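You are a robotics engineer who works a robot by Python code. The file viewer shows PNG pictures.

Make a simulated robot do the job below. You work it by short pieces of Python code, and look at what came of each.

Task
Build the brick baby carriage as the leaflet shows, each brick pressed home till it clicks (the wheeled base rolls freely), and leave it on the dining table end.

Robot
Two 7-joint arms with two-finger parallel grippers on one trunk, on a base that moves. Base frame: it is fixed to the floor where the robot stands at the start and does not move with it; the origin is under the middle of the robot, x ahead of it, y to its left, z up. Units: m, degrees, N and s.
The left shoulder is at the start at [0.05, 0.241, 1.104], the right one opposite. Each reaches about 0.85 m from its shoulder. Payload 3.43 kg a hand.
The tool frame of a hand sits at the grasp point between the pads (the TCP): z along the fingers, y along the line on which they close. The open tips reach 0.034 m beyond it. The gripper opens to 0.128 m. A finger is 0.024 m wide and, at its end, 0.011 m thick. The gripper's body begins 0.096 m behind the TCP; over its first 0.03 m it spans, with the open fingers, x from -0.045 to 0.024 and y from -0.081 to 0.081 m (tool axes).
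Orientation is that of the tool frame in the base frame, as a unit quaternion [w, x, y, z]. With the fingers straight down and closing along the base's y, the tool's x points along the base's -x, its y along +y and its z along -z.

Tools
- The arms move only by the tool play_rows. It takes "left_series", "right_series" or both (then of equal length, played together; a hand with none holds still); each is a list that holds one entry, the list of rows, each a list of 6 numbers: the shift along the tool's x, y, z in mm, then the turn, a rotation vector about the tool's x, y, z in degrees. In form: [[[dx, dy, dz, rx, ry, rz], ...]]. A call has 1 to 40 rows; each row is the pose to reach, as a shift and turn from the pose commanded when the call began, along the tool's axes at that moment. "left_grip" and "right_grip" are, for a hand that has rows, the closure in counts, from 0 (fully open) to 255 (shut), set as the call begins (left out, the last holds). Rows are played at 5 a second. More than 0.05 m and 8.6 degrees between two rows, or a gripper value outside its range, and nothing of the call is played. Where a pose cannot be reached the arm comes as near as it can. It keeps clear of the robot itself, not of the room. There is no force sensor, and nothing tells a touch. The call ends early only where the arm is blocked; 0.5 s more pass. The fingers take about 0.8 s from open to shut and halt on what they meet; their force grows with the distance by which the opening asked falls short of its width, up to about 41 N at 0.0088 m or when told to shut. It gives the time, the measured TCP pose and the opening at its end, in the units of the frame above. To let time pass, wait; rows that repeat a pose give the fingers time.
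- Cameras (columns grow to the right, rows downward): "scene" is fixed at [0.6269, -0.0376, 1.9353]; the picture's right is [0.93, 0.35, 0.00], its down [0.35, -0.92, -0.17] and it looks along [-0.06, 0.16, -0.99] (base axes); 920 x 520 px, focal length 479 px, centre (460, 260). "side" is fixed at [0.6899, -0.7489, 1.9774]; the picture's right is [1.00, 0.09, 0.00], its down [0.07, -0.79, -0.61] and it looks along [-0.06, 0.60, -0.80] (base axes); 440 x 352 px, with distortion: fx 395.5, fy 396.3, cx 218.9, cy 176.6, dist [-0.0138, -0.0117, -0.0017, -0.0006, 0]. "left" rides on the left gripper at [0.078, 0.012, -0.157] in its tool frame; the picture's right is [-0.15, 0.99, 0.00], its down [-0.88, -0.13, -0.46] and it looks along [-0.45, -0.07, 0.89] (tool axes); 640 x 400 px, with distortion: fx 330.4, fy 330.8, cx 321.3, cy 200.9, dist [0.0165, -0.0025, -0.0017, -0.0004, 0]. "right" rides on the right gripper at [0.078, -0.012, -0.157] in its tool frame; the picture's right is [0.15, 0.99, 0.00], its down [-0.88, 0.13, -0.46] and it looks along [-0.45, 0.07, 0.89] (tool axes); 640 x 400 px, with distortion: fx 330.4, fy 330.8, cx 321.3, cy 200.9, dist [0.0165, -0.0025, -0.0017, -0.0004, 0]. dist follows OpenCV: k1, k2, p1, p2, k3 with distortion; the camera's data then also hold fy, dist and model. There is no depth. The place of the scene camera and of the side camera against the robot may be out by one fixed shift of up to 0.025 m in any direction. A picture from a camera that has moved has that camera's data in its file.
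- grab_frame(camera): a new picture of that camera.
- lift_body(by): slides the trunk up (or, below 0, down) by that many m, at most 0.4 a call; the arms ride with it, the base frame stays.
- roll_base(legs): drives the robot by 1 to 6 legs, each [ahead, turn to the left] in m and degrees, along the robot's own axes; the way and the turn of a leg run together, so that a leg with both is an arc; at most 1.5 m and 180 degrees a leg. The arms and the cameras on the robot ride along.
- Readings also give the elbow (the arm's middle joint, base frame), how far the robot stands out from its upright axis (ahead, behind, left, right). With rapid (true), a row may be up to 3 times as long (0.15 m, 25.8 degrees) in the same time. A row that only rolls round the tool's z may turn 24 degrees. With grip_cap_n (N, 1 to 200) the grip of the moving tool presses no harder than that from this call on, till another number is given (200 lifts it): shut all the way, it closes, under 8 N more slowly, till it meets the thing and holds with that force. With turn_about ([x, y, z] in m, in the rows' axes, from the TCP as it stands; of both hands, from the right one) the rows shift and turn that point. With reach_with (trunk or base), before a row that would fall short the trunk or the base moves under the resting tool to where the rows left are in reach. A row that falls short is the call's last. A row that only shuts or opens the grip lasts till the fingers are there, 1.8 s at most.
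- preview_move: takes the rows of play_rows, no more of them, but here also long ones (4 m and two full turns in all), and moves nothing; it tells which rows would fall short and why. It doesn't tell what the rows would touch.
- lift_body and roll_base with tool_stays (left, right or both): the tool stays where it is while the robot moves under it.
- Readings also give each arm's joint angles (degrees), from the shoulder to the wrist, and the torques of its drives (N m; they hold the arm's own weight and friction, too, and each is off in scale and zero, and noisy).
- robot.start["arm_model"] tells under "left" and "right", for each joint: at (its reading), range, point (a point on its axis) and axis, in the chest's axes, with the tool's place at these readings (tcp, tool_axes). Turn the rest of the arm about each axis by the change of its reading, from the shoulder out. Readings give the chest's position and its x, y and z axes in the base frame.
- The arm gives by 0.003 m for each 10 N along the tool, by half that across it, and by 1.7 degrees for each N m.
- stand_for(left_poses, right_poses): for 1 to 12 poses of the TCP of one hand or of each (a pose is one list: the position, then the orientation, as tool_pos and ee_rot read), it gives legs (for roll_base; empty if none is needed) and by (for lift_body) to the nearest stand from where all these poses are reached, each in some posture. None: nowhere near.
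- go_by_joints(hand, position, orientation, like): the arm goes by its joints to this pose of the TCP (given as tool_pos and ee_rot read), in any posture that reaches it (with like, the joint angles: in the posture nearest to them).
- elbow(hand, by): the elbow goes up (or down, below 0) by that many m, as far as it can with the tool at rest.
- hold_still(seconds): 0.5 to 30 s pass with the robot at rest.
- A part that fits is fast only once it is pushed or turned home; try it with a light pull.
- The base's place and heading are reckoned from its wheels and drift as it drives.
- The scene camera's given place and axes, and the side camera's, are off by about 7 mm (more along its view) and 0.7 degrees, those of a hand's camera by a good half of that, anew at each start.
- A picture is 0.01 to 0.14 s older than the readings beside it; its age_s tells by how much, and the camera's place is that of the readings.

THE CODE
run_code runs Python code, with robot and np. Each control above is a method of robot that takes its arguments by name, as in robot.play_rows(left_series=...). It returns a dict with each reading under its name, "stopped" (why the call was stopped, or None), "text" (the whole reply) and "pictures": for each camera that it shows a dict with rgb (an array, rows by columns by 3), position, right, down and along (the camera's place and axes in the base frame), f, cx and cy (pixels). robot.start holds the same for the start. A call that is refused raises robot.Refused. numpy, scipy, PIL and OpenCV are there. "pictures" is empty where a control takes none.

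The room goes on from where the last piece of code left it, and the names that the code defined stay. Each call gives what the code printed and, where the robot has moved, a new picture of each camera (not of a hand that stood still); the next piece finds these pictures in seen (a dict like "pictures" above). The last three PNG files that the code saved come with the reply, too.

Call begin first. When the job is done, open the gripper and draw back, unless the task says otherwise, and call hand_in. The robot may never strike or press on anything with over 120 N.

Request:
begin()

```text
The code runs in /workdir/runs/start0.
time_s: 0.0
left_tool_pos: [0.4399, 0.4227, 1.0518]
left_ee_rot: [0.0, -0.002, 1.0, -0.001]
left_finger_gap: 0.1281
left_joint angles: [-25.7, 125.5, 31.6, 87.6, 121.5, -92.2, 15.7]
left_joint torques: [8.84, 8.31, 5.81, -3.46, -0.06, -0.11, 0.03]
left_elbow: [0.1452, 0.4887, 1.2641]
right_tool_pos: [0.4409, -0.001, 1.0928]
right_ee_rot: [0.001, 0.0, 1.0, 0.0]
right_finger_gap: 0.1281
right_joint angles: [113.5, 7.8, -80.5, 74.3, 109.9, -107.7, 71.6]
right_joint torques: [13.25, 2.59, 4.78, -2.49, 0.01, 0.05, -0.03]
right_elbow: [0.3327, -0.2658, 1.2322]
trunk travel left (down, up): [-0.275, 0.126]
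robot x, y, heading: [0.0004, 0.0046, 0.0]
stands out: [0.485, 0.28, 0.556, 0.328]
chest position: [0.0002, -0.0001, 1.1036]
chest axes: [[1.0, 0.0, 0.0], [0.0, 1.0, 0.0], [0.0, 0.0, 1.0]]
at 0 s; pictures: scene, right, left, side
```

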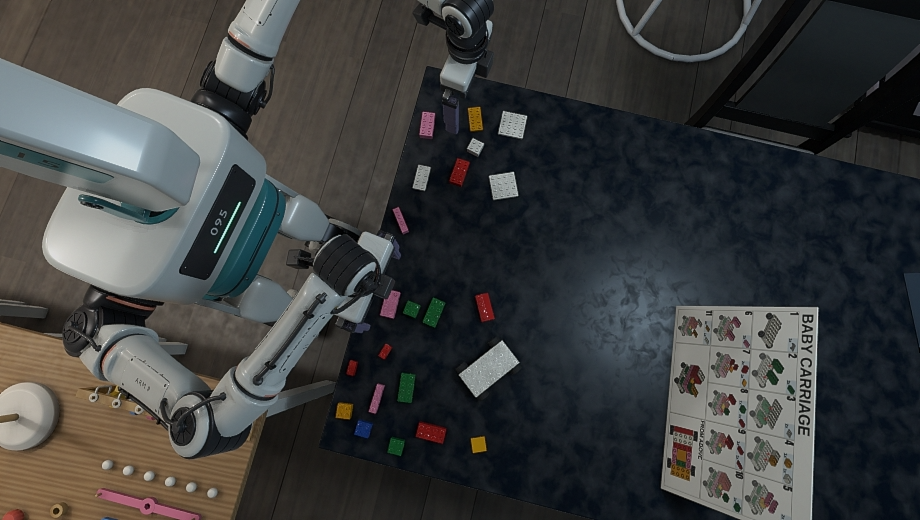

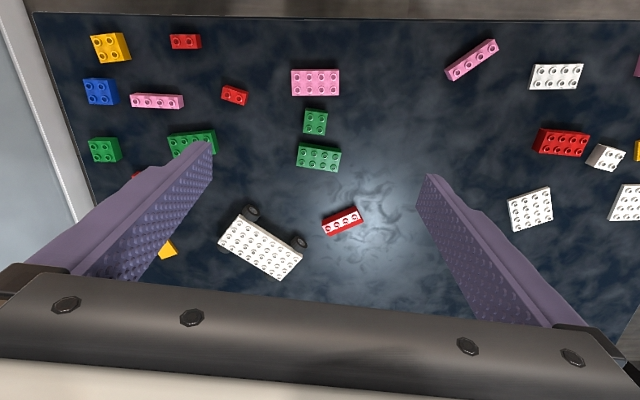

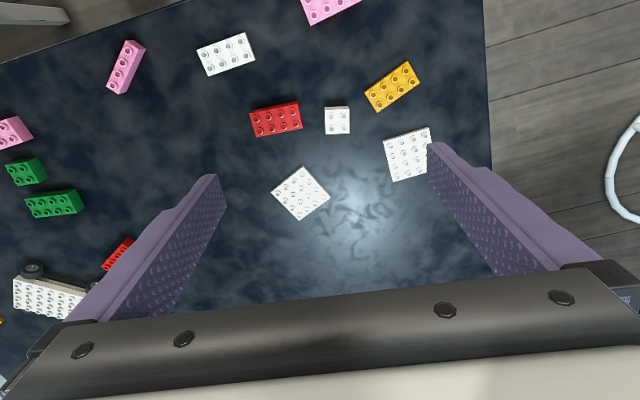

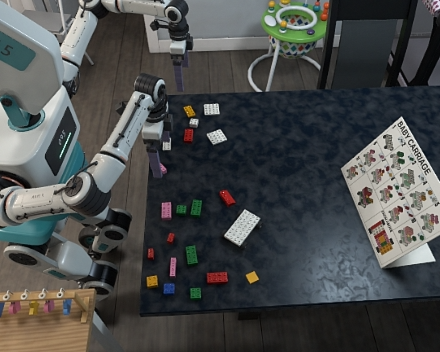

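```python
import numpy as np, cv2, json
from PIL import Image
print(robot.start.keys())
for k,v in robot.start.items():
    if k not in ('pictures','text'): print(k, v)
P=robot.start['pictures']
for k,v in P.items():
    print(k,{a:b for a,b in v.items() if a!='rgb'})
def crop(img,x0,y0,x1,y1,s,name,rot=0):
    im=Image.fromarray(img[y0:y1,x0:x1]).resize((int((x1-x0)*s),int((y1-y0)*s)),Image.LANCZOS)
    if rot: im=im.rotate(rot,expand=True)
    im.save(name)
crop(P['scene']['rgb'],650,295,830,520,5,'a.png',90)
crop(P['scene']['rgb'],310,90,560,470,3,'b.png')
```

```text
dict_keys(['stopped', 'text', 'time_s', 'left_tool_pos', 'left_ee_rot', 'left_finger_gap', 'left_joint angles', 'left_joint torques', 'left_elbow', 'right_tool_pos', 'right_ee_rot', 'right_finger_gap', 'right_joint angles', 'right_joint torques', 'right_elbow', 'trunk travel left (down, up)', 'robot x, y, heading', 'stands out', 'chest position', 'chest axes', 'pictures', 'arm_model'])
stopped None
time_s 0.0
left_tool_pos [0.4399, 0.4227, 1.0518]
left_ee_rot [0.0, -0.002, 1.0, -0.001]
left_finger_gap 0.1281
left_joint angles [-25.7, 125.5, 31.6, 87.6, 121.5, -92.2, 15.7]
left_joint torques [8.84, 8.31, 5.81, -3.46, -0.06, -0.11, 0.03]
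left_elbow [0.1452, 0.4887, 1.2641]
right_tool_pos [0.4409, -0.001, 1.0928]
right_ee_rot [0.001, 0.0, 1.0, 0.0]
right_finger_gap 0.1281
right_joint angles [113.5, 7.8, -80.5, 74.3, 109.9, -107.7, 71.6]
right_joint torques [13.25, 2.59, 4.78, -2.49, 0.01, 0.05, -0.03]
right_elbow [0.3327, -0.2658, 1.2322]
trunk travel left (down, up) [-0.275, 0.126]
robot x, y, heading [0.0004, 0.0046, 0.0]
stands out [0.485, 0.28, 0.556, 0.328]
chest position [0.0002, -0.0001, 1.1036]
chest axes [[1.0, 0.0, 0.0], [0.0, 1.0, 0.0], [0.0, 0.0, 1.0]]
arm_model {'left': {'at': [-25.67, 125.48, 31.62, 87.56, 121.47, -92.17, 15.7], 'range': [[-66.0, 170.0], [-23.0, 147.0], [-147.0, 147.0], [2.0, 144.0], [-164.0, 164.0], [-115.0, 115.0], [-172.0, 172.0]], 'point': [[0.05, 0.1767, 0.0], [0.05, 0.2411, 0.0], [0.0734, 0.3169, 0.0486], [0.147, 0.4875, 0.1625], [0.2436, 0.4782, 0.1766], [0.4399, 0.4232, 0.1844], [0.4399, 0.4233, 0.1294]], 'axis': [[0.0, -1.0, 0.0], [0.9013, 0.0, -0.4332], [-0.2514, -0.8144, -0.5231], [0.1721, 0.4942, -0.8521], [-0.9623, 0.2693, -0.0382], [-0.2695, -0.963, -0.0002], [-0.0004, -0.0001, 1.0]], 'slides': [False, False, False, False, False, False, False], 'tcp': [0.44, 0.4233, -0.0516], 'tool_axes': [[-1.0, -0.0011, -0.0004], [-0.0011, 1.0, 0.0001], [0.0004, 0.0001, -1.0]]}, 'right': {'at': [113.47, 7.85, -80.51, 74.31, 109.91, -107.69, 71.56], 'range': [[-66.0, 170.0], [-23.0, 147.0], [-147.0, 147.0], [2.0, 144.0], [-164.0, 164.0], [-115.0, 115.0], [-172.0, 172.0]], 'point': [[0.05, -0.1768, 0.0], [0.05, -0.2412, 0.0], [0.1345, -0.2538, 0.0367], [0.3328, -0.2639, 0.1264], [0.379, -0.1851, 0.1621], [0.4405, -0.0007, 0.2241], [0.4405, -0.0007, 0.1691]], 'axis': [[0.0, -1.0, 0.0], [0.3983, 0.0, -0.9173], [0.9087, -0.1365, 0.3946], [-0.4135, -0.1633, 0.8958], [0.3014, 0.9038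, 0.3039], [0.9486, -0.3164, 0.0], [0.0001, 0.0, -1.0]], 'slides': [False, False, False, False, False, False, False], 'tcp': [0.4405, -0.0007, -0.0119], 'tool_axes': [[-1.0, 0.0001, -0.0001], [0.0001, 1.0, 0.0], [0.0001, 0.0, -1.0]]}}
scene {'position': array([ 0.6269, -0.0376,  1.9353]), 'right': array([0.9349, 0.355 , 0.    ]), 'down': array([ 0.3498, -0.9211, -0.171 ]), 'along': array([-0.0607,  0.1599, -0.9853]), 'f': 479.1, 'cx': 460.0, 'cy': 260.0, 'age_s': 0.049}
right {'position': array([ 0.364 , -0.0128,  1.2482]), 'right': array([-1.466e-01,  9.892e-01, -5.000e-04]), 'down': array([0.8809, 0.1307, 0.4548]), 'along': array([ 0.45  ,  0.0662, -0.8906]), 'f': 330.4, 'cx': 321.3, 'cy': 200.9, 'fy': 330.8, 'dist': array([ 0.0165, -0.0025, -0.0017, -0.0004,  0.    ]), 'model': 'radial', 'age_s': 0.038}
left {'position': array([0.363 , 0.4352, 1.2086]), 'right': array([1.453e-01, 9.894e-01, 1.000e-04]), 'down': array([ 0.8803, -0.1292,  0.4566]), 'along': array([ 0.4517, -0.0662, -0.8897]), 'f': 330.4, 'cx': 321.3, 'cy': 200.9, 'fy': 330.8, 'dist': array([ 0.0165, -0.0025, -0.0017, -0.0004,  0.    ]), 'model': 'radial', 'age_s': 0.037}
side {'position': array([ 0.6899, -0.7489,  1.9774]), 'right': array([0.9957, 0.0922, 0.    ]), 'down': array([ 0.0734, -0.7921, -0.606 ]), 'along': array([-0.0559,  0.6034, -0.7954]), 'f': 395.5, 'cx': 218.9, 'cy': 176.6, 'fy': 396.3, 'dist': array([-0.0138, -0.0117, -0.0017, -0.0006,  0.    ]), 'model': 'radial', 'age_s': 0.089}
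at 0 s; pictures: a.png, b.png
```

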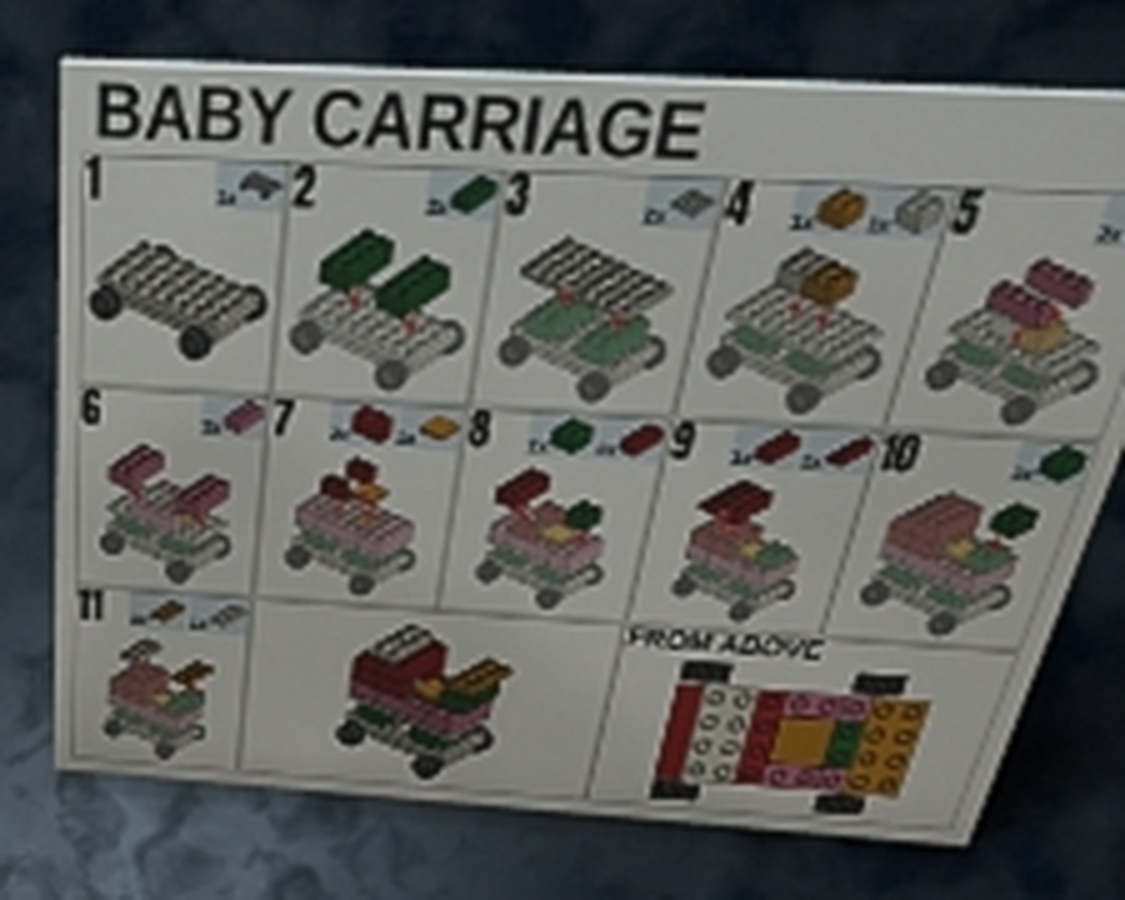

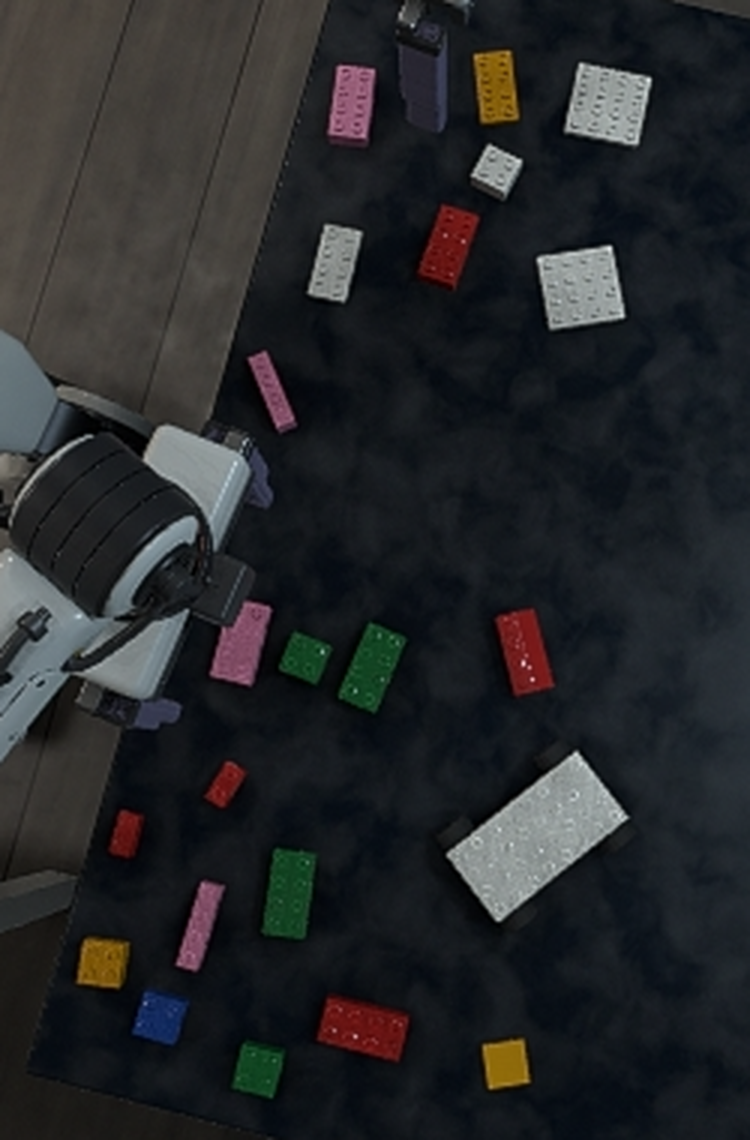

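```python
from scipy.spatial.transform import Rotation as Rot
from scipy.optimize import least_squares
np.set_printoptions(precision=4,suppress=True,linewidth=160)
def Kd(c):
    K=np.array([[c['f'],0,c['cx']],[0,c.get('fy',c['f']),c['cy']],[0,0,1.]])
    return K,np.array(c.get('dist',np.zeros(5)),float)
def camR(c):
    M=np.array([c['right'],c['down'],c['along']]).T
    U,S,Vt=np.linalg.svd(M); return U@Vt
def ray(c,uv):
    K,d=Kd(c)
    p=cv2.undistortPoints(np.array(uv,float).reshape(-1,1,2),K,d).reshape(-1,2)
    v=np.c_[p,np.ones(len(p))]@camR(c).T
    v/=np.linalg.norm(v,axis=1)[:,None]
    return v if np.ndim(uv)>1 else v[0]
def onz(c,uv,z):
    v=ray(c,uv); o=np.array(c['position'])
    t=(z-o[2])/v[...,2]
    return o+v*np.expand_dims(t,-1)
def proj(c,X):
    K,d=Kd(c); X=np.array(X,float)
    Xc=(X.reshape(-1,3)-c['position'])@camR(c)
    uv=cv2.projectPoints(Xc,np.zeros(3),np.zeros(3),K,d)[0].reshape(-1,2)
    return uv if X.ndim>1 else uv[0]
def tri(obs):
    A=np.zeros((3,3));b=np.zeros(3)
    for c,uv in obs:
        v=ray(c,uv);M=np.eye(3)-np.outer(v,v);A+=M;b+=M@c['position']
    X=np.linalg.solve(A,b)
    return X,[np.round(proj(c,X)-uv,1) for c,uv in obs]
S,D=P['scene'],P['side']
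print('TL',tri([(S,(817,307)),(D,(401,117))]))
print('BL',tri([(S,(676,306)),(D,(341,168))]))
print('BR',tri([(S,(661,489)),(D,(381,268))]))
print('table corner',tri([(S,(320,447)),(D,(140,316))]))
print('white plate',tri([(S,(503.5,186)),(D,(216.5,136.5)),(P['left'],(300.5,193)),(P['right'],(530,209))]))
print('white plate',tri([(P['left'],(300.5,193)),(P['right'],(530,209))]))
print('white 2x4',tri([(P['left'],(226,54)),(P['right'],(556,76))]))
print('base',tri([(S,(489,368)),(D,(242,227)),(P['right'],(260,248))]))
```

```text
TL (array([1.2085, 0.2535, 1.058 ]), [array([-2.9, -0.3]), array([ 1.3, -0.6])])
BL (array([1.0674, 0.2222, 0.8083]), [array([-1.4, -0.2]), array([ 0.8, -0.2])])
BR (array([ 1.1545, -0.1767,  0.8065]), [array([-0., -0.]), array([ 0., -0.])])
table corner (array([ 0.4082, -0.3785,  0.7518]), [array([1.4, 0.4]), array([-1.1, -0.1])])
white plate (array([0.579 , 0.3745, 0.7592]), [array([-3.9, -2.2]), array([0.8, 1.8]), array([1.9, 3.2]), array([0.8, 2.2])])
white plate (array([0.575 , 0.3724, 0.7576]), [array([0.1, 0.5]), array([ 0.1, -0.5])])
white 2x4 (array([0.3723, 0.315 , 0.7608]), [array([0.1, 0.2]), array([ 0.1, -0.2])])
base (array([ 0.7055, -0.0648,  0.7906]), [array([-1.7, -1.6]), array([-0.2,  1.7]), array([1.2, 3.9])])
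at 0 s; pictures: none, as the robot has not moved
```

```python
def q2R(q): return Rot.from_quat([q[1],q[2],q[3],q[0]]).as_matrix()
def R2q(R):
    q=Rot.from_matrix(R).as_quat(); return [float(q[3]),float(q[0]),float(q[1]),float(q[2])]
R0=np.array([[-1,0,0],[0,1,0],[0,0,-1.]])
def Rz(a): return Rot.from_euler('z',a,degrees=True).as_matrix()
def Rdown(yaw): return Rz(yaw)@R0
last=dict(robot.start)
CMD={h:[np.array(last[h+'_tool_pos']),q2R(last[h+'_ee_rot'])] for h in('left','right')}
def meas(h): return np.array(last[h+'_tool_pos']),q2R(last[h+'_ee_rot'])
def upd(r):
    for k,v in r.items():
        if k not in('pictures',): last[k]=v
    return r
def rowof(h,p,R):
    p0,Rc=CMD[h]
    return list(map(float,np.r_[Rc.T@(np.array(p)-p0)*1000,Rot.from_matrix(Rc.T@R).as_rotvec(degrees=True)]))
def lookR(z,xhint):
    z=np.array(z,float);z/=np.linalg.norm(z);x=np.array(xhint,float);x-=z*(x@z);x/=np.linalg.norm(x)
    return np.c_[x,np.cross(z,x),z]
for h,p,z in [('right',[0.86,-0.08,1.10],[1,0.2,0.05]),('right',[0.84,-0.08,1.10],[1,0.2,0.05]),('right',[0.87,-0.12,1.10],[1,0.2,0.05]),('left',[0.87,0.12,1.10],[1,-0.1,0.05])]:
    R=lookR(z,[0,0,1])
    r=robot.preview_move(**{h+'_series':[[rowof(h,p,R)]]})
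    print(h,p,r['text'])
    print(robot.stand_for(**{h+'_poses':[list(p)+R2q(R)]})['text'])
```

```text
right [0.86, -0.08, 1.1] every row is in reach
legs: [[0.15, 0.0]]
by: 0.0
right [0.84, -0.08, 1.1] every row is in reach
legs: [[0.0, 45.0], [0.1061, 0.0], [0.0, -45.0]]
by: 0.0
right [0.87, -0.12, 1.1] every row is in reach
legs: [[0.15, 0.0]]
by: 0.0
left [0.87, 0.12, 1.1] left hand would fall short: row 1 (row 1: joint 1, 5 at its end (1 is at the shoulder); short by 0.248 m and 82.0 degrees; another posture of the arm reaches the last pose; with reach_with the robot looks for a place from which the rows are in reach)
legs: [[0.15, 0.0]]
by: 0.0
at 0 s; pictures: scene, side
```

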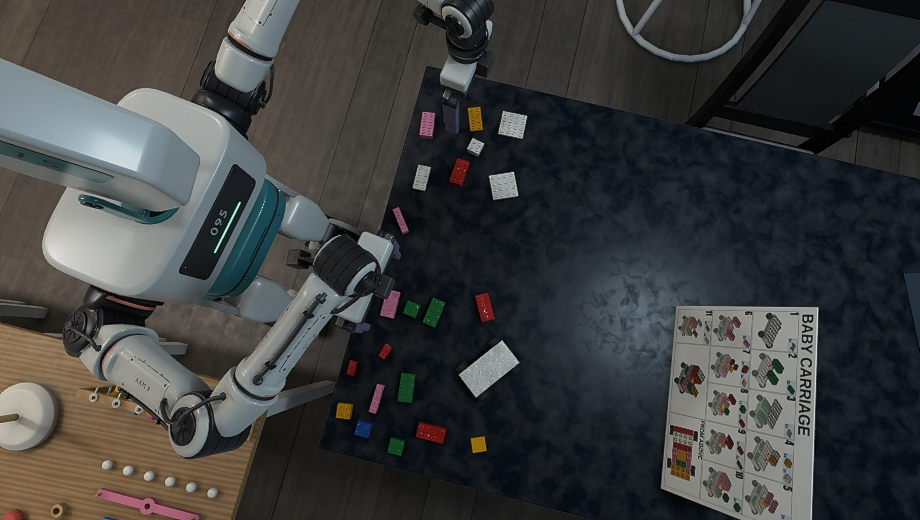

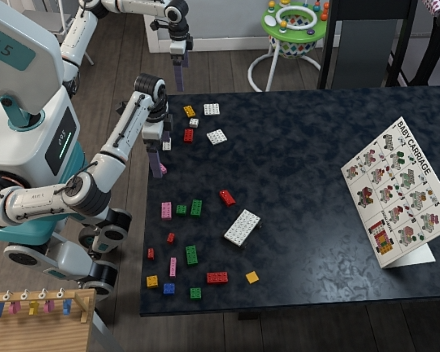

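```python
def interp(p0,Ra,p1,Rb,smm,sdeg,nmin=1):
    rv=Rot.from_matrix(Ra.T@Rb).as_rotvec()
    n=int(max(nmin,np.ceil(np.linalg.norm(p1-p0)*1000/smm),np.ceil(np.degrees(np.linalg.norm(rv))/sdeg)))
    return [(p0+(p1-p0)*i/n,Ra@Rot.from_rotvec(rv*i/n).as_matrix()) for i in range(1,n+1)]
def plan(h,wps,smm=35,sdeg=7.5):
    p,R=CMD[h];out=[]
    for w in wps:
        p1=np.array(w[0],float);R1=R if w[1] is None else w[1]
        out+=interp(p,R,p1,R1,w[2] if len(w)>2 else smm,sdeg);p,R=p1,R1
    return out
def report(h):
    p,R=meas(h)
    e=(p-CMD[h][0])*1000; er=Rot.from_matrix(R@CMD[h][1].T).as_rotvec(degrees=True)
    print(h,'pos',p,'err mm',np.round(e,1),'rot err',np.round(er,2),'gap',last[h+'_finger_gap'],'J',last[h+'_joint angles'],'t',last['time_s'])
def play(h,poses,grip=None,cap=None,quiet=False):
    r=None
    for i in range(0,len(poses),40):
        ch=poses[i:i+40]
        kw={h+'_series':[[rowof(h,p,R) for p,R in ch]]}
        if grip is not None: kw[h+'_grip']=int(grip)
        if cap is not None: kw['grip_cap_n']=cap
        r=upd(robot.play_rows(**kw))
        CMD[h]=[ch[-1][0].copy(),ch[-1][1].copy()]
        if r['stopped'] or 'short' in r['text']:
            print('!!!',r['stopped'],r['text']); 
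            CMD[h]=list(meas(h)); raise RuntimeError('stopped')
    if not quiet: report(h)
    return r
def go(h,p,R=None,smm=35,grip=None,cap=None,quiet=False,sdeg=7.5):
    return play(h,plan(h,[(p,R)],smm,sdeg),grip,cap,quiet)
def prev(h,wps):
    return robot.preview_move(**{h+'_series':[[rowof(h,np.array(p),R) for p,R in wps]]})['text']
def grab(cam):
    r=robot.grab_frame(camera=cam); upd(r); c=r['pictures'][cam]
    if cam in('left','right'):
        c['tp'],c['tR']=meas(cam); c['hand']=cam; c['gap']=last[cam+'_finger_gap']
    return c
Rl=lookR([1,0.2,0.05],[0,0,1])
r=go('right',[0.87,-0.11,1.10],Rl)
print(r['text']); print(r['pictures'].keys())
c=grab('right'); crop(c['rgb'],140,60,500,340,4,'a.png')
```

```text
right pos [ 0.8702 -0.1088  1.098 ] err mm [ 0.2  1.2 -2. ] rot err [ 0.05 -0.04  0.22] gap 0.1281 J [71.6, -6.3, -7.6, 33.9, 12.7, -12.7, 173.1] t 5.6
time_s: 5.6
left_tool_pos: [0.4399, 0.4227, 1.0519]
left_ee_rot: [0.0, -0.002, 1.0, -0.001]
left_finger_gap: 0.1281
left_joint angles: [-25.7, 125.4, 31.6, 87.7, 121.4, -92.1, 15.7]
left_joint torques: [8.52, 7.65, 5.78, -3.46, -0.07, -0.1, 0.01]
left_elbow: [0.1486, 0.4838, 1.2672]
right_tool_pos: [0.8702, -0.1088, 1.098]
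right_ee_rot: [-0.073, 0.686, 0.069, 0.721]
right_finger_gap: 0.1281
right_joint angles: [71.6, -6.3, -7.6, 33.9, 12.7, -12.7, 173.1]
right_joint torques: [18.99, -0.28, -0.09, 6.51, -0.13, 1.08, -0.05]
right_elbow: [0.349, -0.2056, 1.0236]
right joints allow a turn about the tool's z of: [50.0, -360.0]
trunk travel left (down, up): [-0.275, 0.126]
robot x, y, heading: [0.0004, 0.0046, 0.0]
stands out: [0.919, 0.28, 0.557, 0.297]
chest position: [0.0004, -0.0001, 1.1037]
chest axes: [[1.0, 0.0, 0.0], [0.0, 1.0, 0.0], [0.0, 0.0, 1.0]]
dict_keys([])
at 6 s; pictures: scene, right, side, a.png
```

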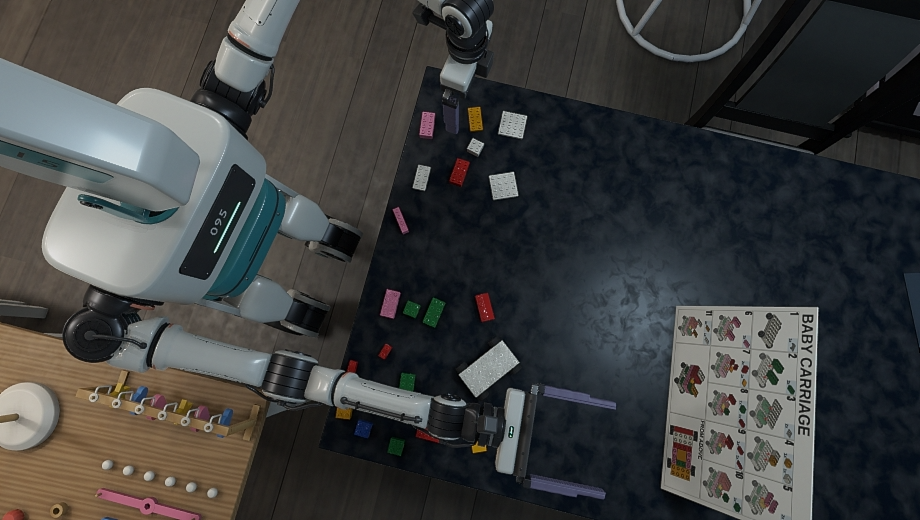

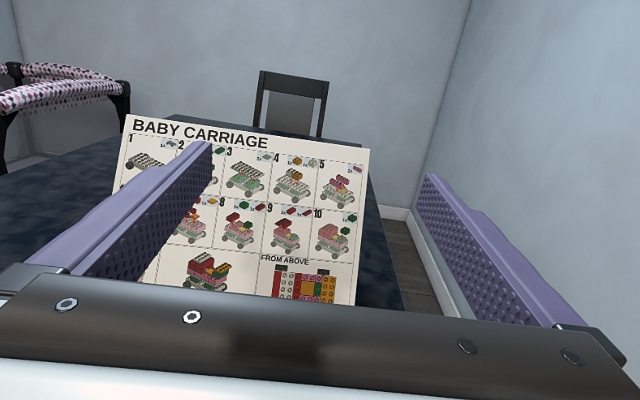

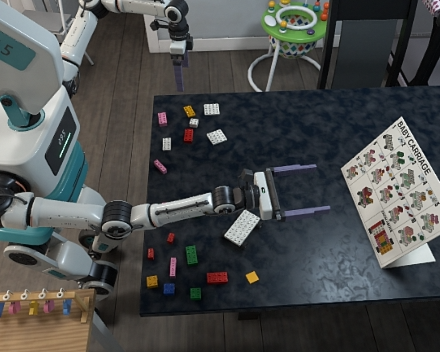

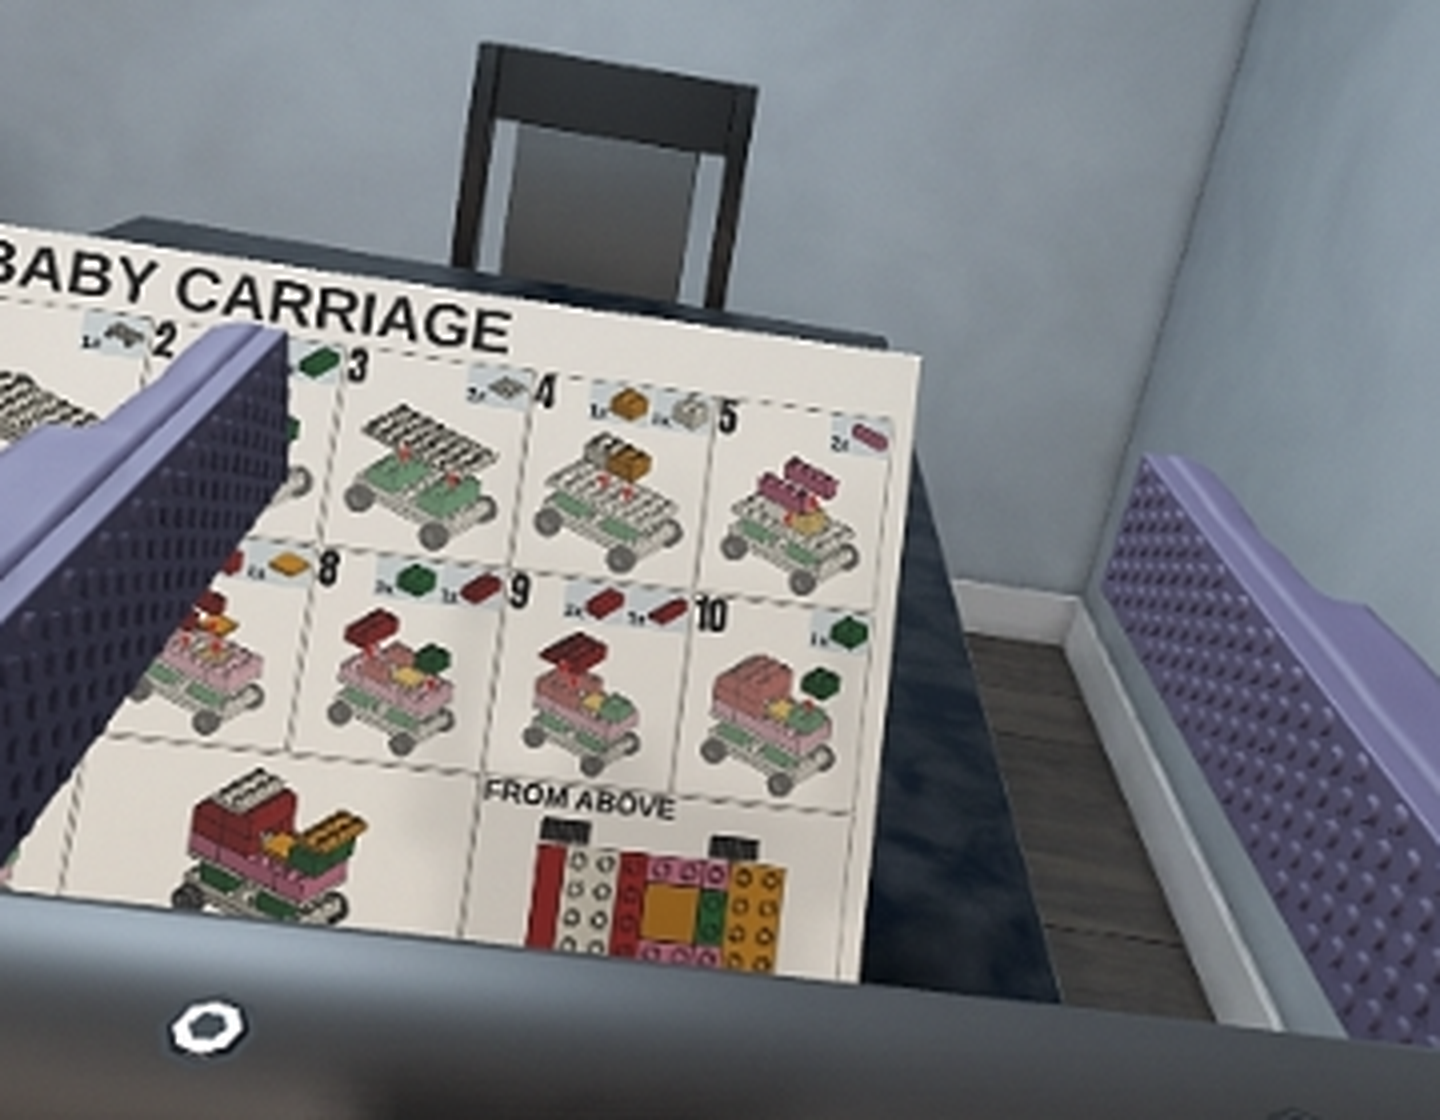

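```python
S=seen['scene'];D=seen['side']
print('table corners',onz(S,(320,447),0.75),onz(S,(426,66),0.75),onz(S,(919,180),0.75))
print('side',onz(D,(140,316),0.75),onz(D,(154,96),0.75),onz(D,(439,297),0.75))
crop(S['rgb'],150,120,400,370,4,'a.png')
crop(D['rgb'],0,80,200,330,4,'b.png')
```

```text
table corners [ 0.4045 -0.3794  0.75  ] [0.2792 0.6193 0.75  ] [1.589  0.7724 0.75  ]
side [ 0.4112 -0.3779  0.75  ] [0.2623 0.6191 0.75  ] [ 1.3479 -0.2341  0.75  ]
at 6 s; pictures: a.png, b.png
```

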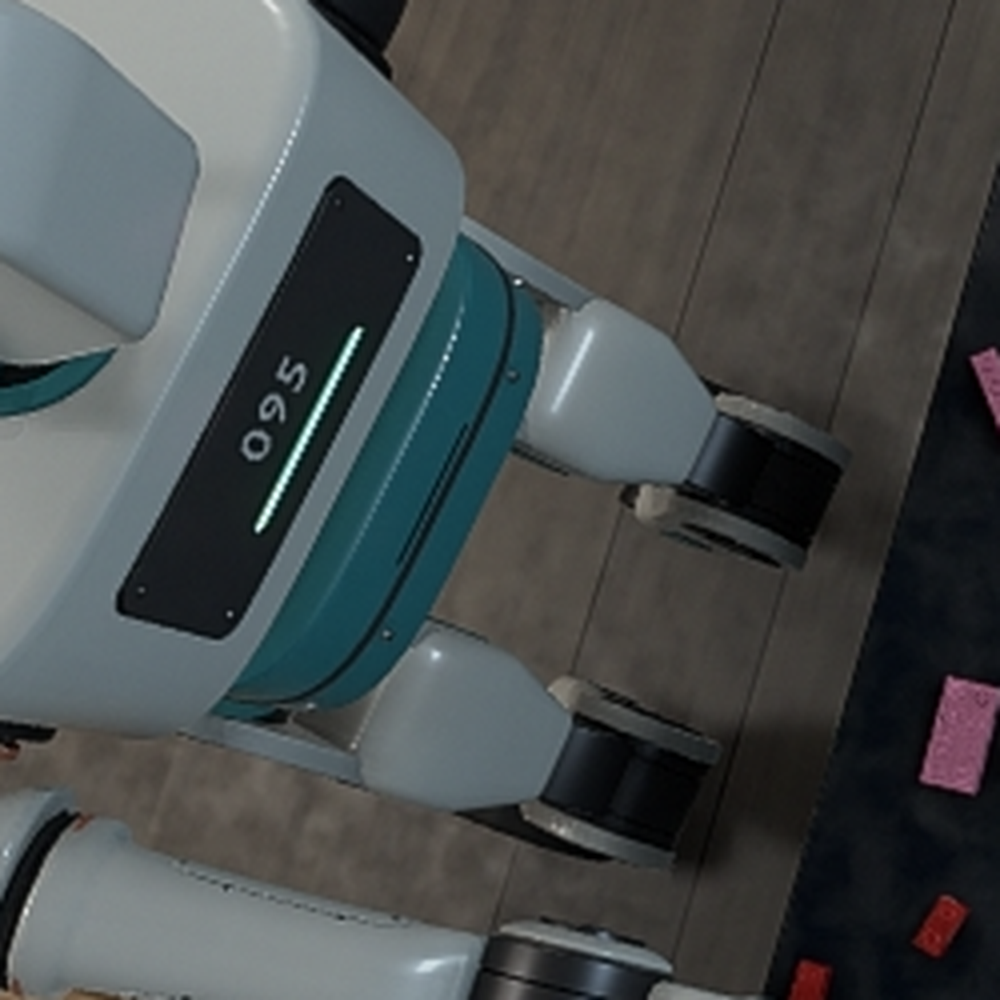

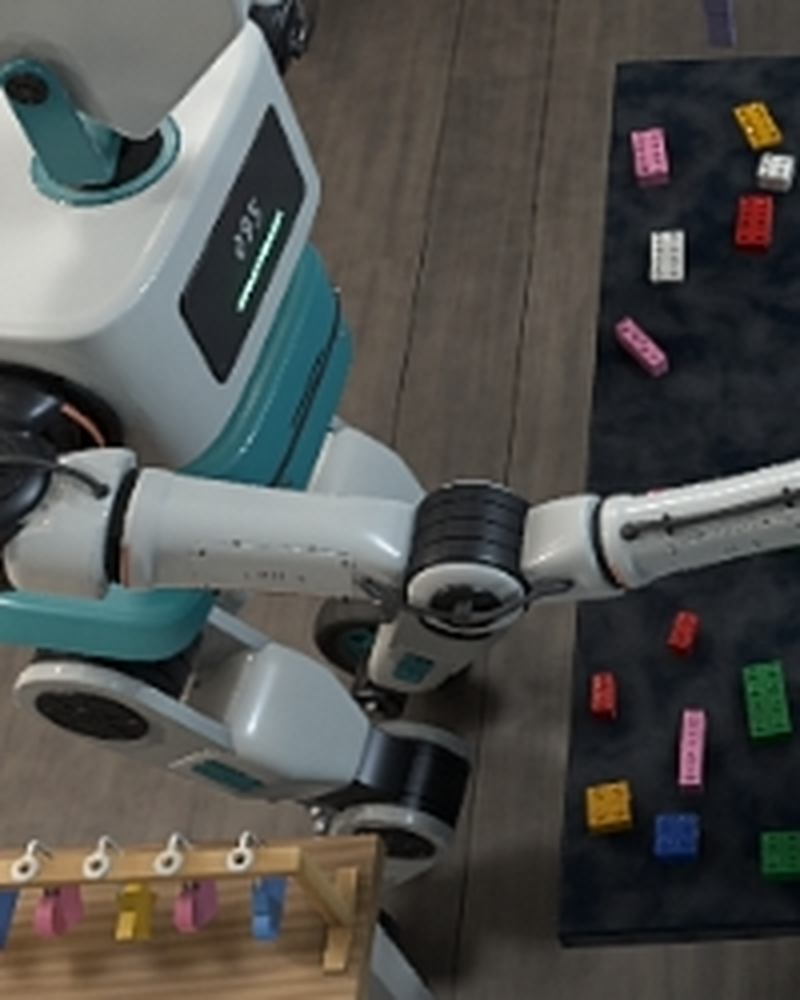

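```python
def s_(x,y): return (150+x/4,120+y/4)
def d_(x,y): return (x/4,80+y/4)
print('right knee front',tri([(S,s_(695,800)),(D,d_(462,780))]))
print('right thigh top',tri([(S,s_(400,680)),(D,d_(255,680))]))
print('left thigh top',tri([(S,s_(590,305)),(D,d_(340,425))]))
print('waist seam',tri([(S,s_(430,495)),(D,d_(310,385))]))
print('display top',tri([(S,s_(342,178)),(D,d_(272,108))]))
print('display bot',tri([(S,s_(222,638)),(D,d_(222,382))]))
```

```text
right knee front (array([ 0.2014, -0.1224,  0.4247]), [array([-0.4, -0.1]), array([0.3, 0. ])])
right thigh top (array([ 0.0259, -0.1093,  0.5942]), [array([1. , 0.3]), array([-0.7, -0.2])])
left thigh top (array([0.0333, 0.1864, 0.6043]), [array([-2.2, -0.8]), array([1.5, 0.3])])
waist seam (array([0.1457, 0.0046, 0.928 ]), [array([-0.1, -0. ]), array([0., 0.])])
display top (array([0.1467, 0.111 , 1.1383]), [array([-2. , -0.8]), array([1.1, 0.4])])
display bot (array([ 0.1502, -0.0957,  1.0633]), [array([0.3, 0.1]), array([-0.2, -0.1])])
at 6 s; pictures: none, as the robot has not moved
```

```python
def sync():
    for h in('left','right'): CMD[h]=list(meas(h))
r=upd(robot.roll_base(legs=[[0,7.5],[0.13,0]]))
print(r['text']); sync()
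```

```text
time_s: 8.0
left_tool_pos: [0.5117, 0.4943, 1.0525]
left_ee_rot: [0.0, -0.065, 0.998, 0.0]
left_finger_gap: 0.1281
left_joint angles: [-25.7, 125.4, 31.6, 87.7, 121.4, -92.1, 15.8]
left_joint torques: [8.92, 7.72, 5.72, -3.37, -0.09, -0.09, 0.03]
left_elbow: [0.2154, 0.5219, 1.2654]
right_tool_pos: [1.007, 0.0217, 1.0986]
right_ee_rot: [-0.119, 0.679, 0.113, 0.715]
right_finger_gap: 0.1281
right_joint angles: [71.4, -6.3, -7.5, 34.1, 12.6, -12.8, 173.0]
right_joint torques: [18.59, -0.26, -0.05, 6.49, 0.0, 1.07, 0.04]
right_elbow: [0.5023, -0.1398, 1.024]
trunk travel left (down, up): [-0.276, 0.125]
robot x, y, heading: [0.1259, 0.0174, 7.7]
stands out: [0.918, 0.28, 0.557, 0.297]
chest position: [0.1303, 0.0173, 1.1047]
chest axes: [[0.9915, 0.1301, 0.0002], [-0.1301, 0.9915, 0.0], [-0.0002, 0.0, 1.0]]
at 8 s; pictures: scene, right, left, side
```

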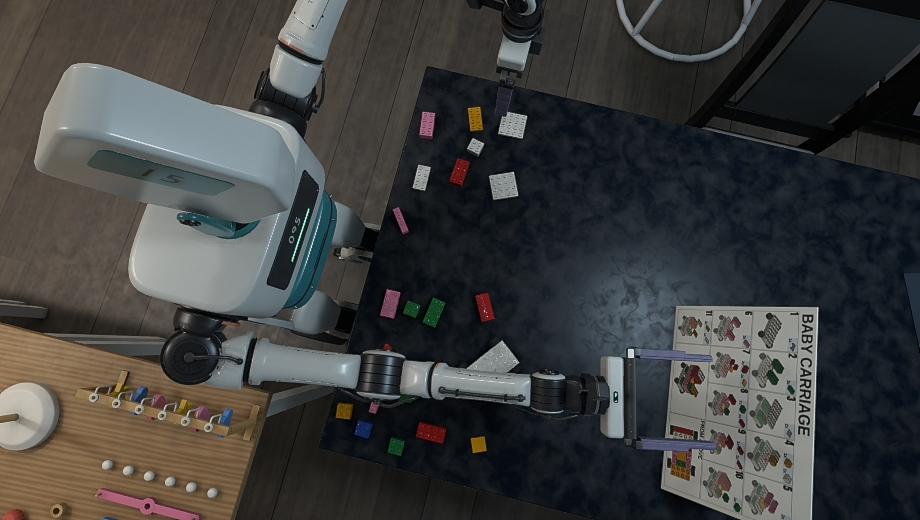

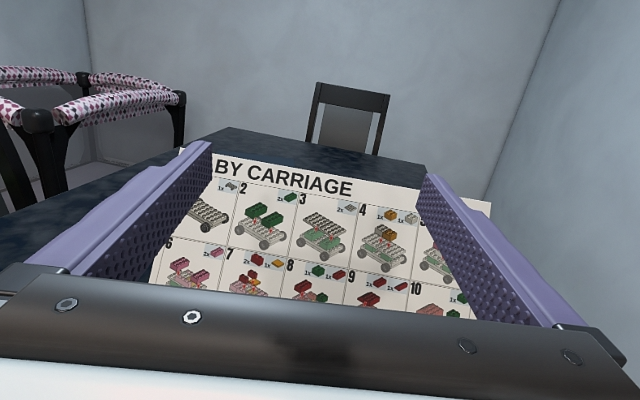

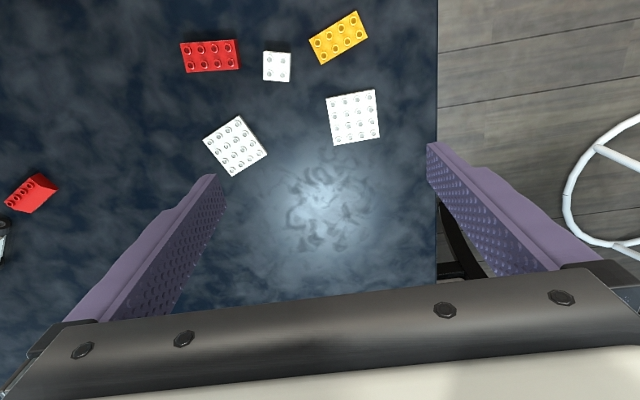

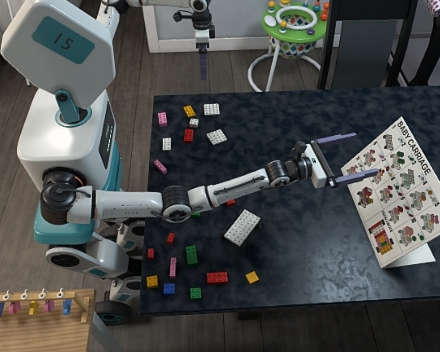

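```python
def Rread(yaw,pitch):
    z=[np.cos(np.radians(yaw))*np.cos(np.radians(pitch)),np.sin(np.radians(yaw))*np.cos(np.radians(pitch)),-np.sin(np.radians(pitch))]
    return lookR(z,[0,0,1])
w=[([0.975,0.02,0.93],Rread(16,14))]
print(prev('right',w))
go('right',*w[0])
c=grab('right'); LP=[c]; crop(c['rgb'],120,0,520,260,4,'a.png')
```

```text
every row is in reach
right pos [0.9746 0.0202 0.9308] err mm [-0.4  0.2  0.8] rot err [-0.17  0.08  0.07] gap 0.1281 J [57.2, -16.2, 14.7, 43.4, -5.7, -23.8, 163.9] t 9.4
at 9 s; pictures: scene, right, side, a.png
```

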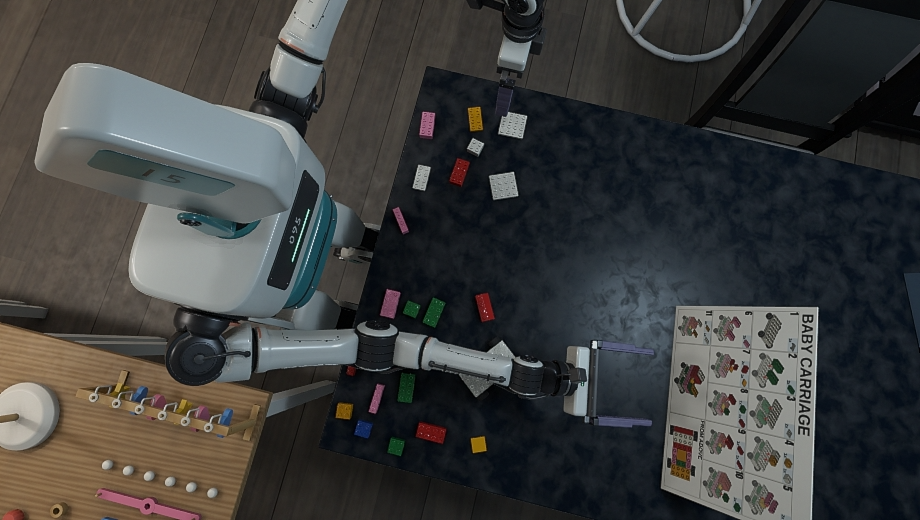

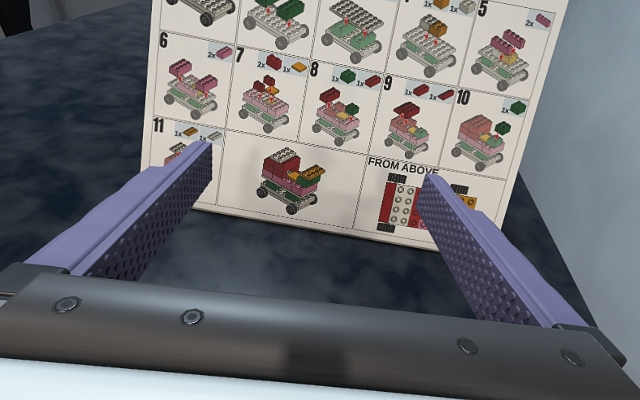

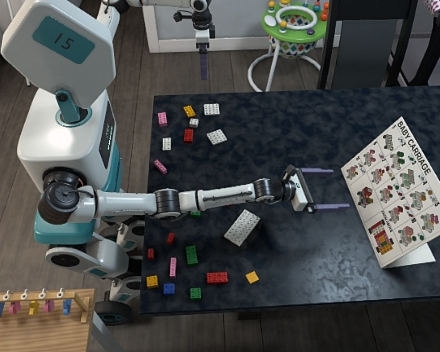

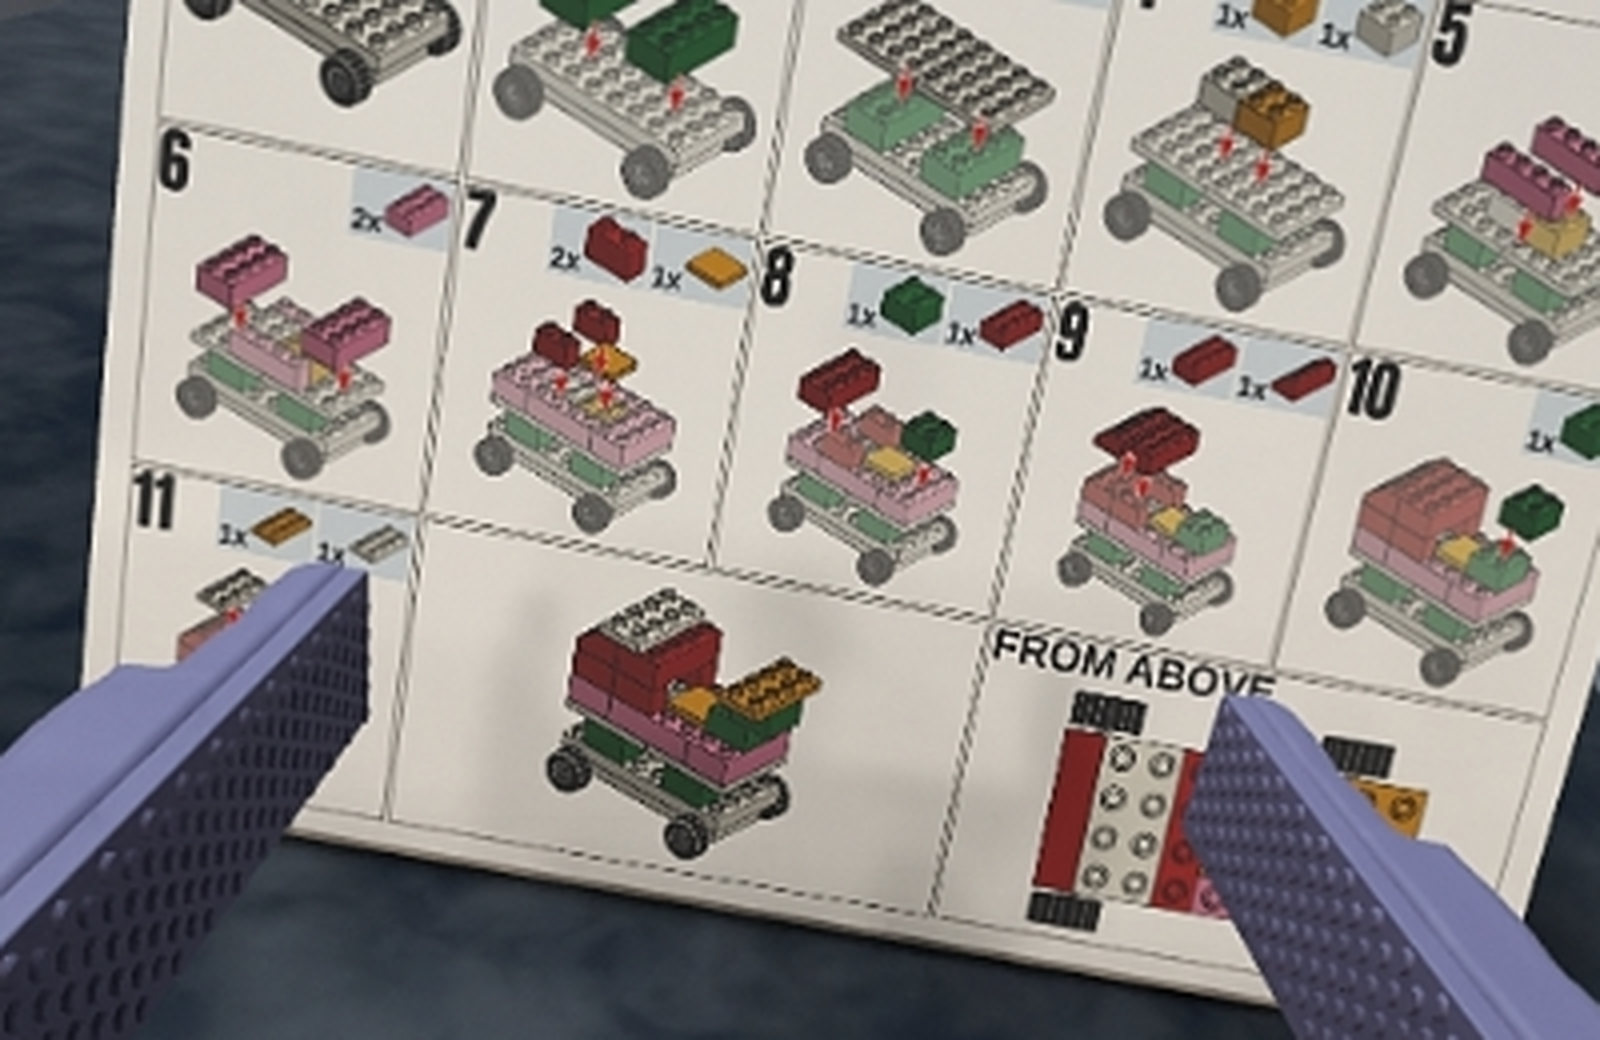

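```python
nL=np.array([-0.846,-0.184,0.5]);cL=np.array([1.1816,0.038,0.933])
poses=[([0.985,0.02,0.96],(16,4)),([0.99,0.02,1.0],(16,2)),([0.995,-0.03,0.99],(11,3)),([1.0,-0.08,0.99],(6,2)),([1.0,-0.10,0.96],(4,6)),([0.995,-0.10,0.93],(4,12)),([0.995,-0.09,0.91],(6,16)),([0.99,-0.04,0.92],(10,14)),([0.99,-0.04,0.95],(10,8)),
([0.97,0.07,0.95],(21,8)),([0.965,0.12,0.94],(27,10)),([0.96,0.12,0.91],(27,16)),([0.965,0.12,0.98],(27,3)),([0.975,0.10,1.0],(24,2)),([0.985,0.06,0.99],(20,3))]
w=[(p,Rread(*a)) for p,a in poses]
print([round(float(nL@(np.array(p)+R[:,2]*0.034-cL)),3) for p,R in w])
print(prev('right',w))
```

```text
[0.153, 0.169, 0.169, 0.174, 0.162, 0.15, 0.137, 0.137, 0.153, 0.15, 0.141, 0.129, 0.162, 0.167, 0.161]
every row is in reach
at 9 s; pictures: scene, side
```

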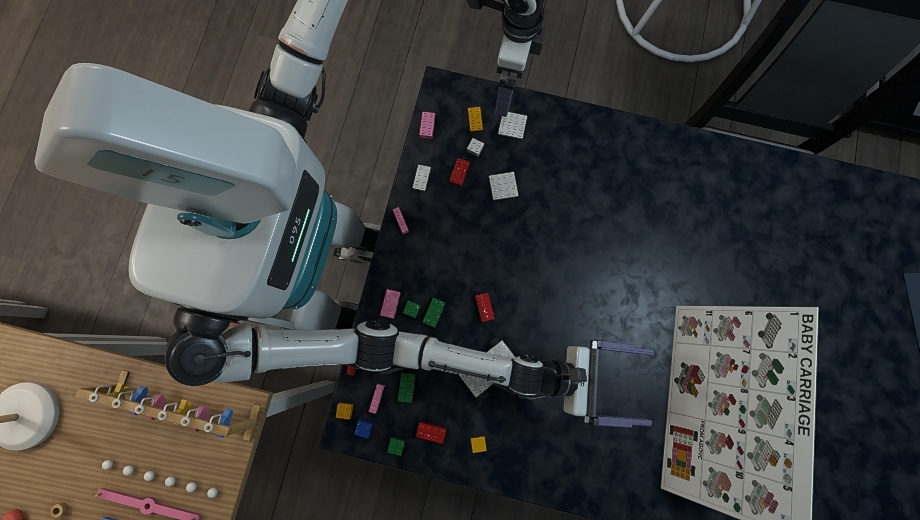

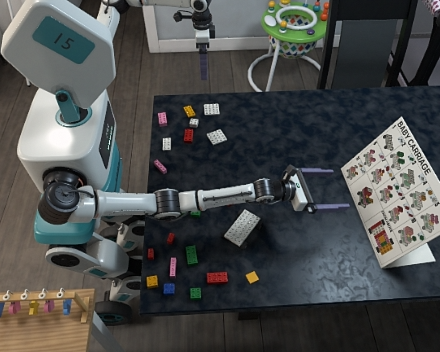

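```python
for p,R in w:
    go('right',p,R,quiet=True); LP.append(grab('right'))
report('right')
# leaflet plane rectification
c=LP[0]
ex=np.array([0.213,-0.977,0]);ey=-np.array([0.488,0.107,0.866]);O=np.array([1.2085,0.2535,1.058])-ex*0.015-ey*0.015
SC=4000
W,H=int(0.45*SC),int(0.33*SC)
gx,gy=np.meshgrid(np.arange(W),np.arange(H))
def projfast(c,X):
    K,d=Kd(c);Xc=(X-c['position'])@camR(c)
    x=Xc[...,0]/Xc[...,2];y=Xc[...,1]/Xc[...,2];r2=x*x+y*y
    f=1+d[0]*r2+d[1]*r2*r2
    xd=x*f+2*d[2]*x*y+d[3]*(r2+2*x*x);yd=y*f+d[2]*(r2+2*y*y)+2*d[3]*x*y
    return K[0,0]*xd+K[0,2],K[1,1]*yd+K[1,2]
XL=O+gx[...,None]/SC*ex+gy[...,None]/SC*ey
mk=np.full((400,640),255,np.uint8)
cv2.fillPoly(mk,[np.array([[0,262],[30,255],[100,195],[195,135],[218,135],[218,190],[130,285],[480,310],[410,215],[422,168],[445,168],[490,208],[570,315],[640,350],[640,400],[0,400]])],0)
mk[:2]=0;mk[:,:2]=0;mk[:,-2:]=0
rect=[]
for c in LP:
    u,v=projfast(c,XL);u=u.astype(np.float32);v=v.astype(np.float32)
    rect.append((cv2.remap(c['rgb'],u,v,cv2.INTER_CUBIC),cv2.remap(mk,u,v,cv2.INTER_NEAREST)))
Image.fromarray(rect[1][0]).save('a.png')
```

```text
right pos [0.9858 0.059  0.9902] err mm [ 0.8 -1.   0.2] rot err [ 0.01  0.13 -0.12] gap 0.1281 J [62.8, -16.4, 13.6, 35.2, 14.1, -12.1, 146.5] t 21.9
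at 22 s; pictures: scene, right, side, a.png
```

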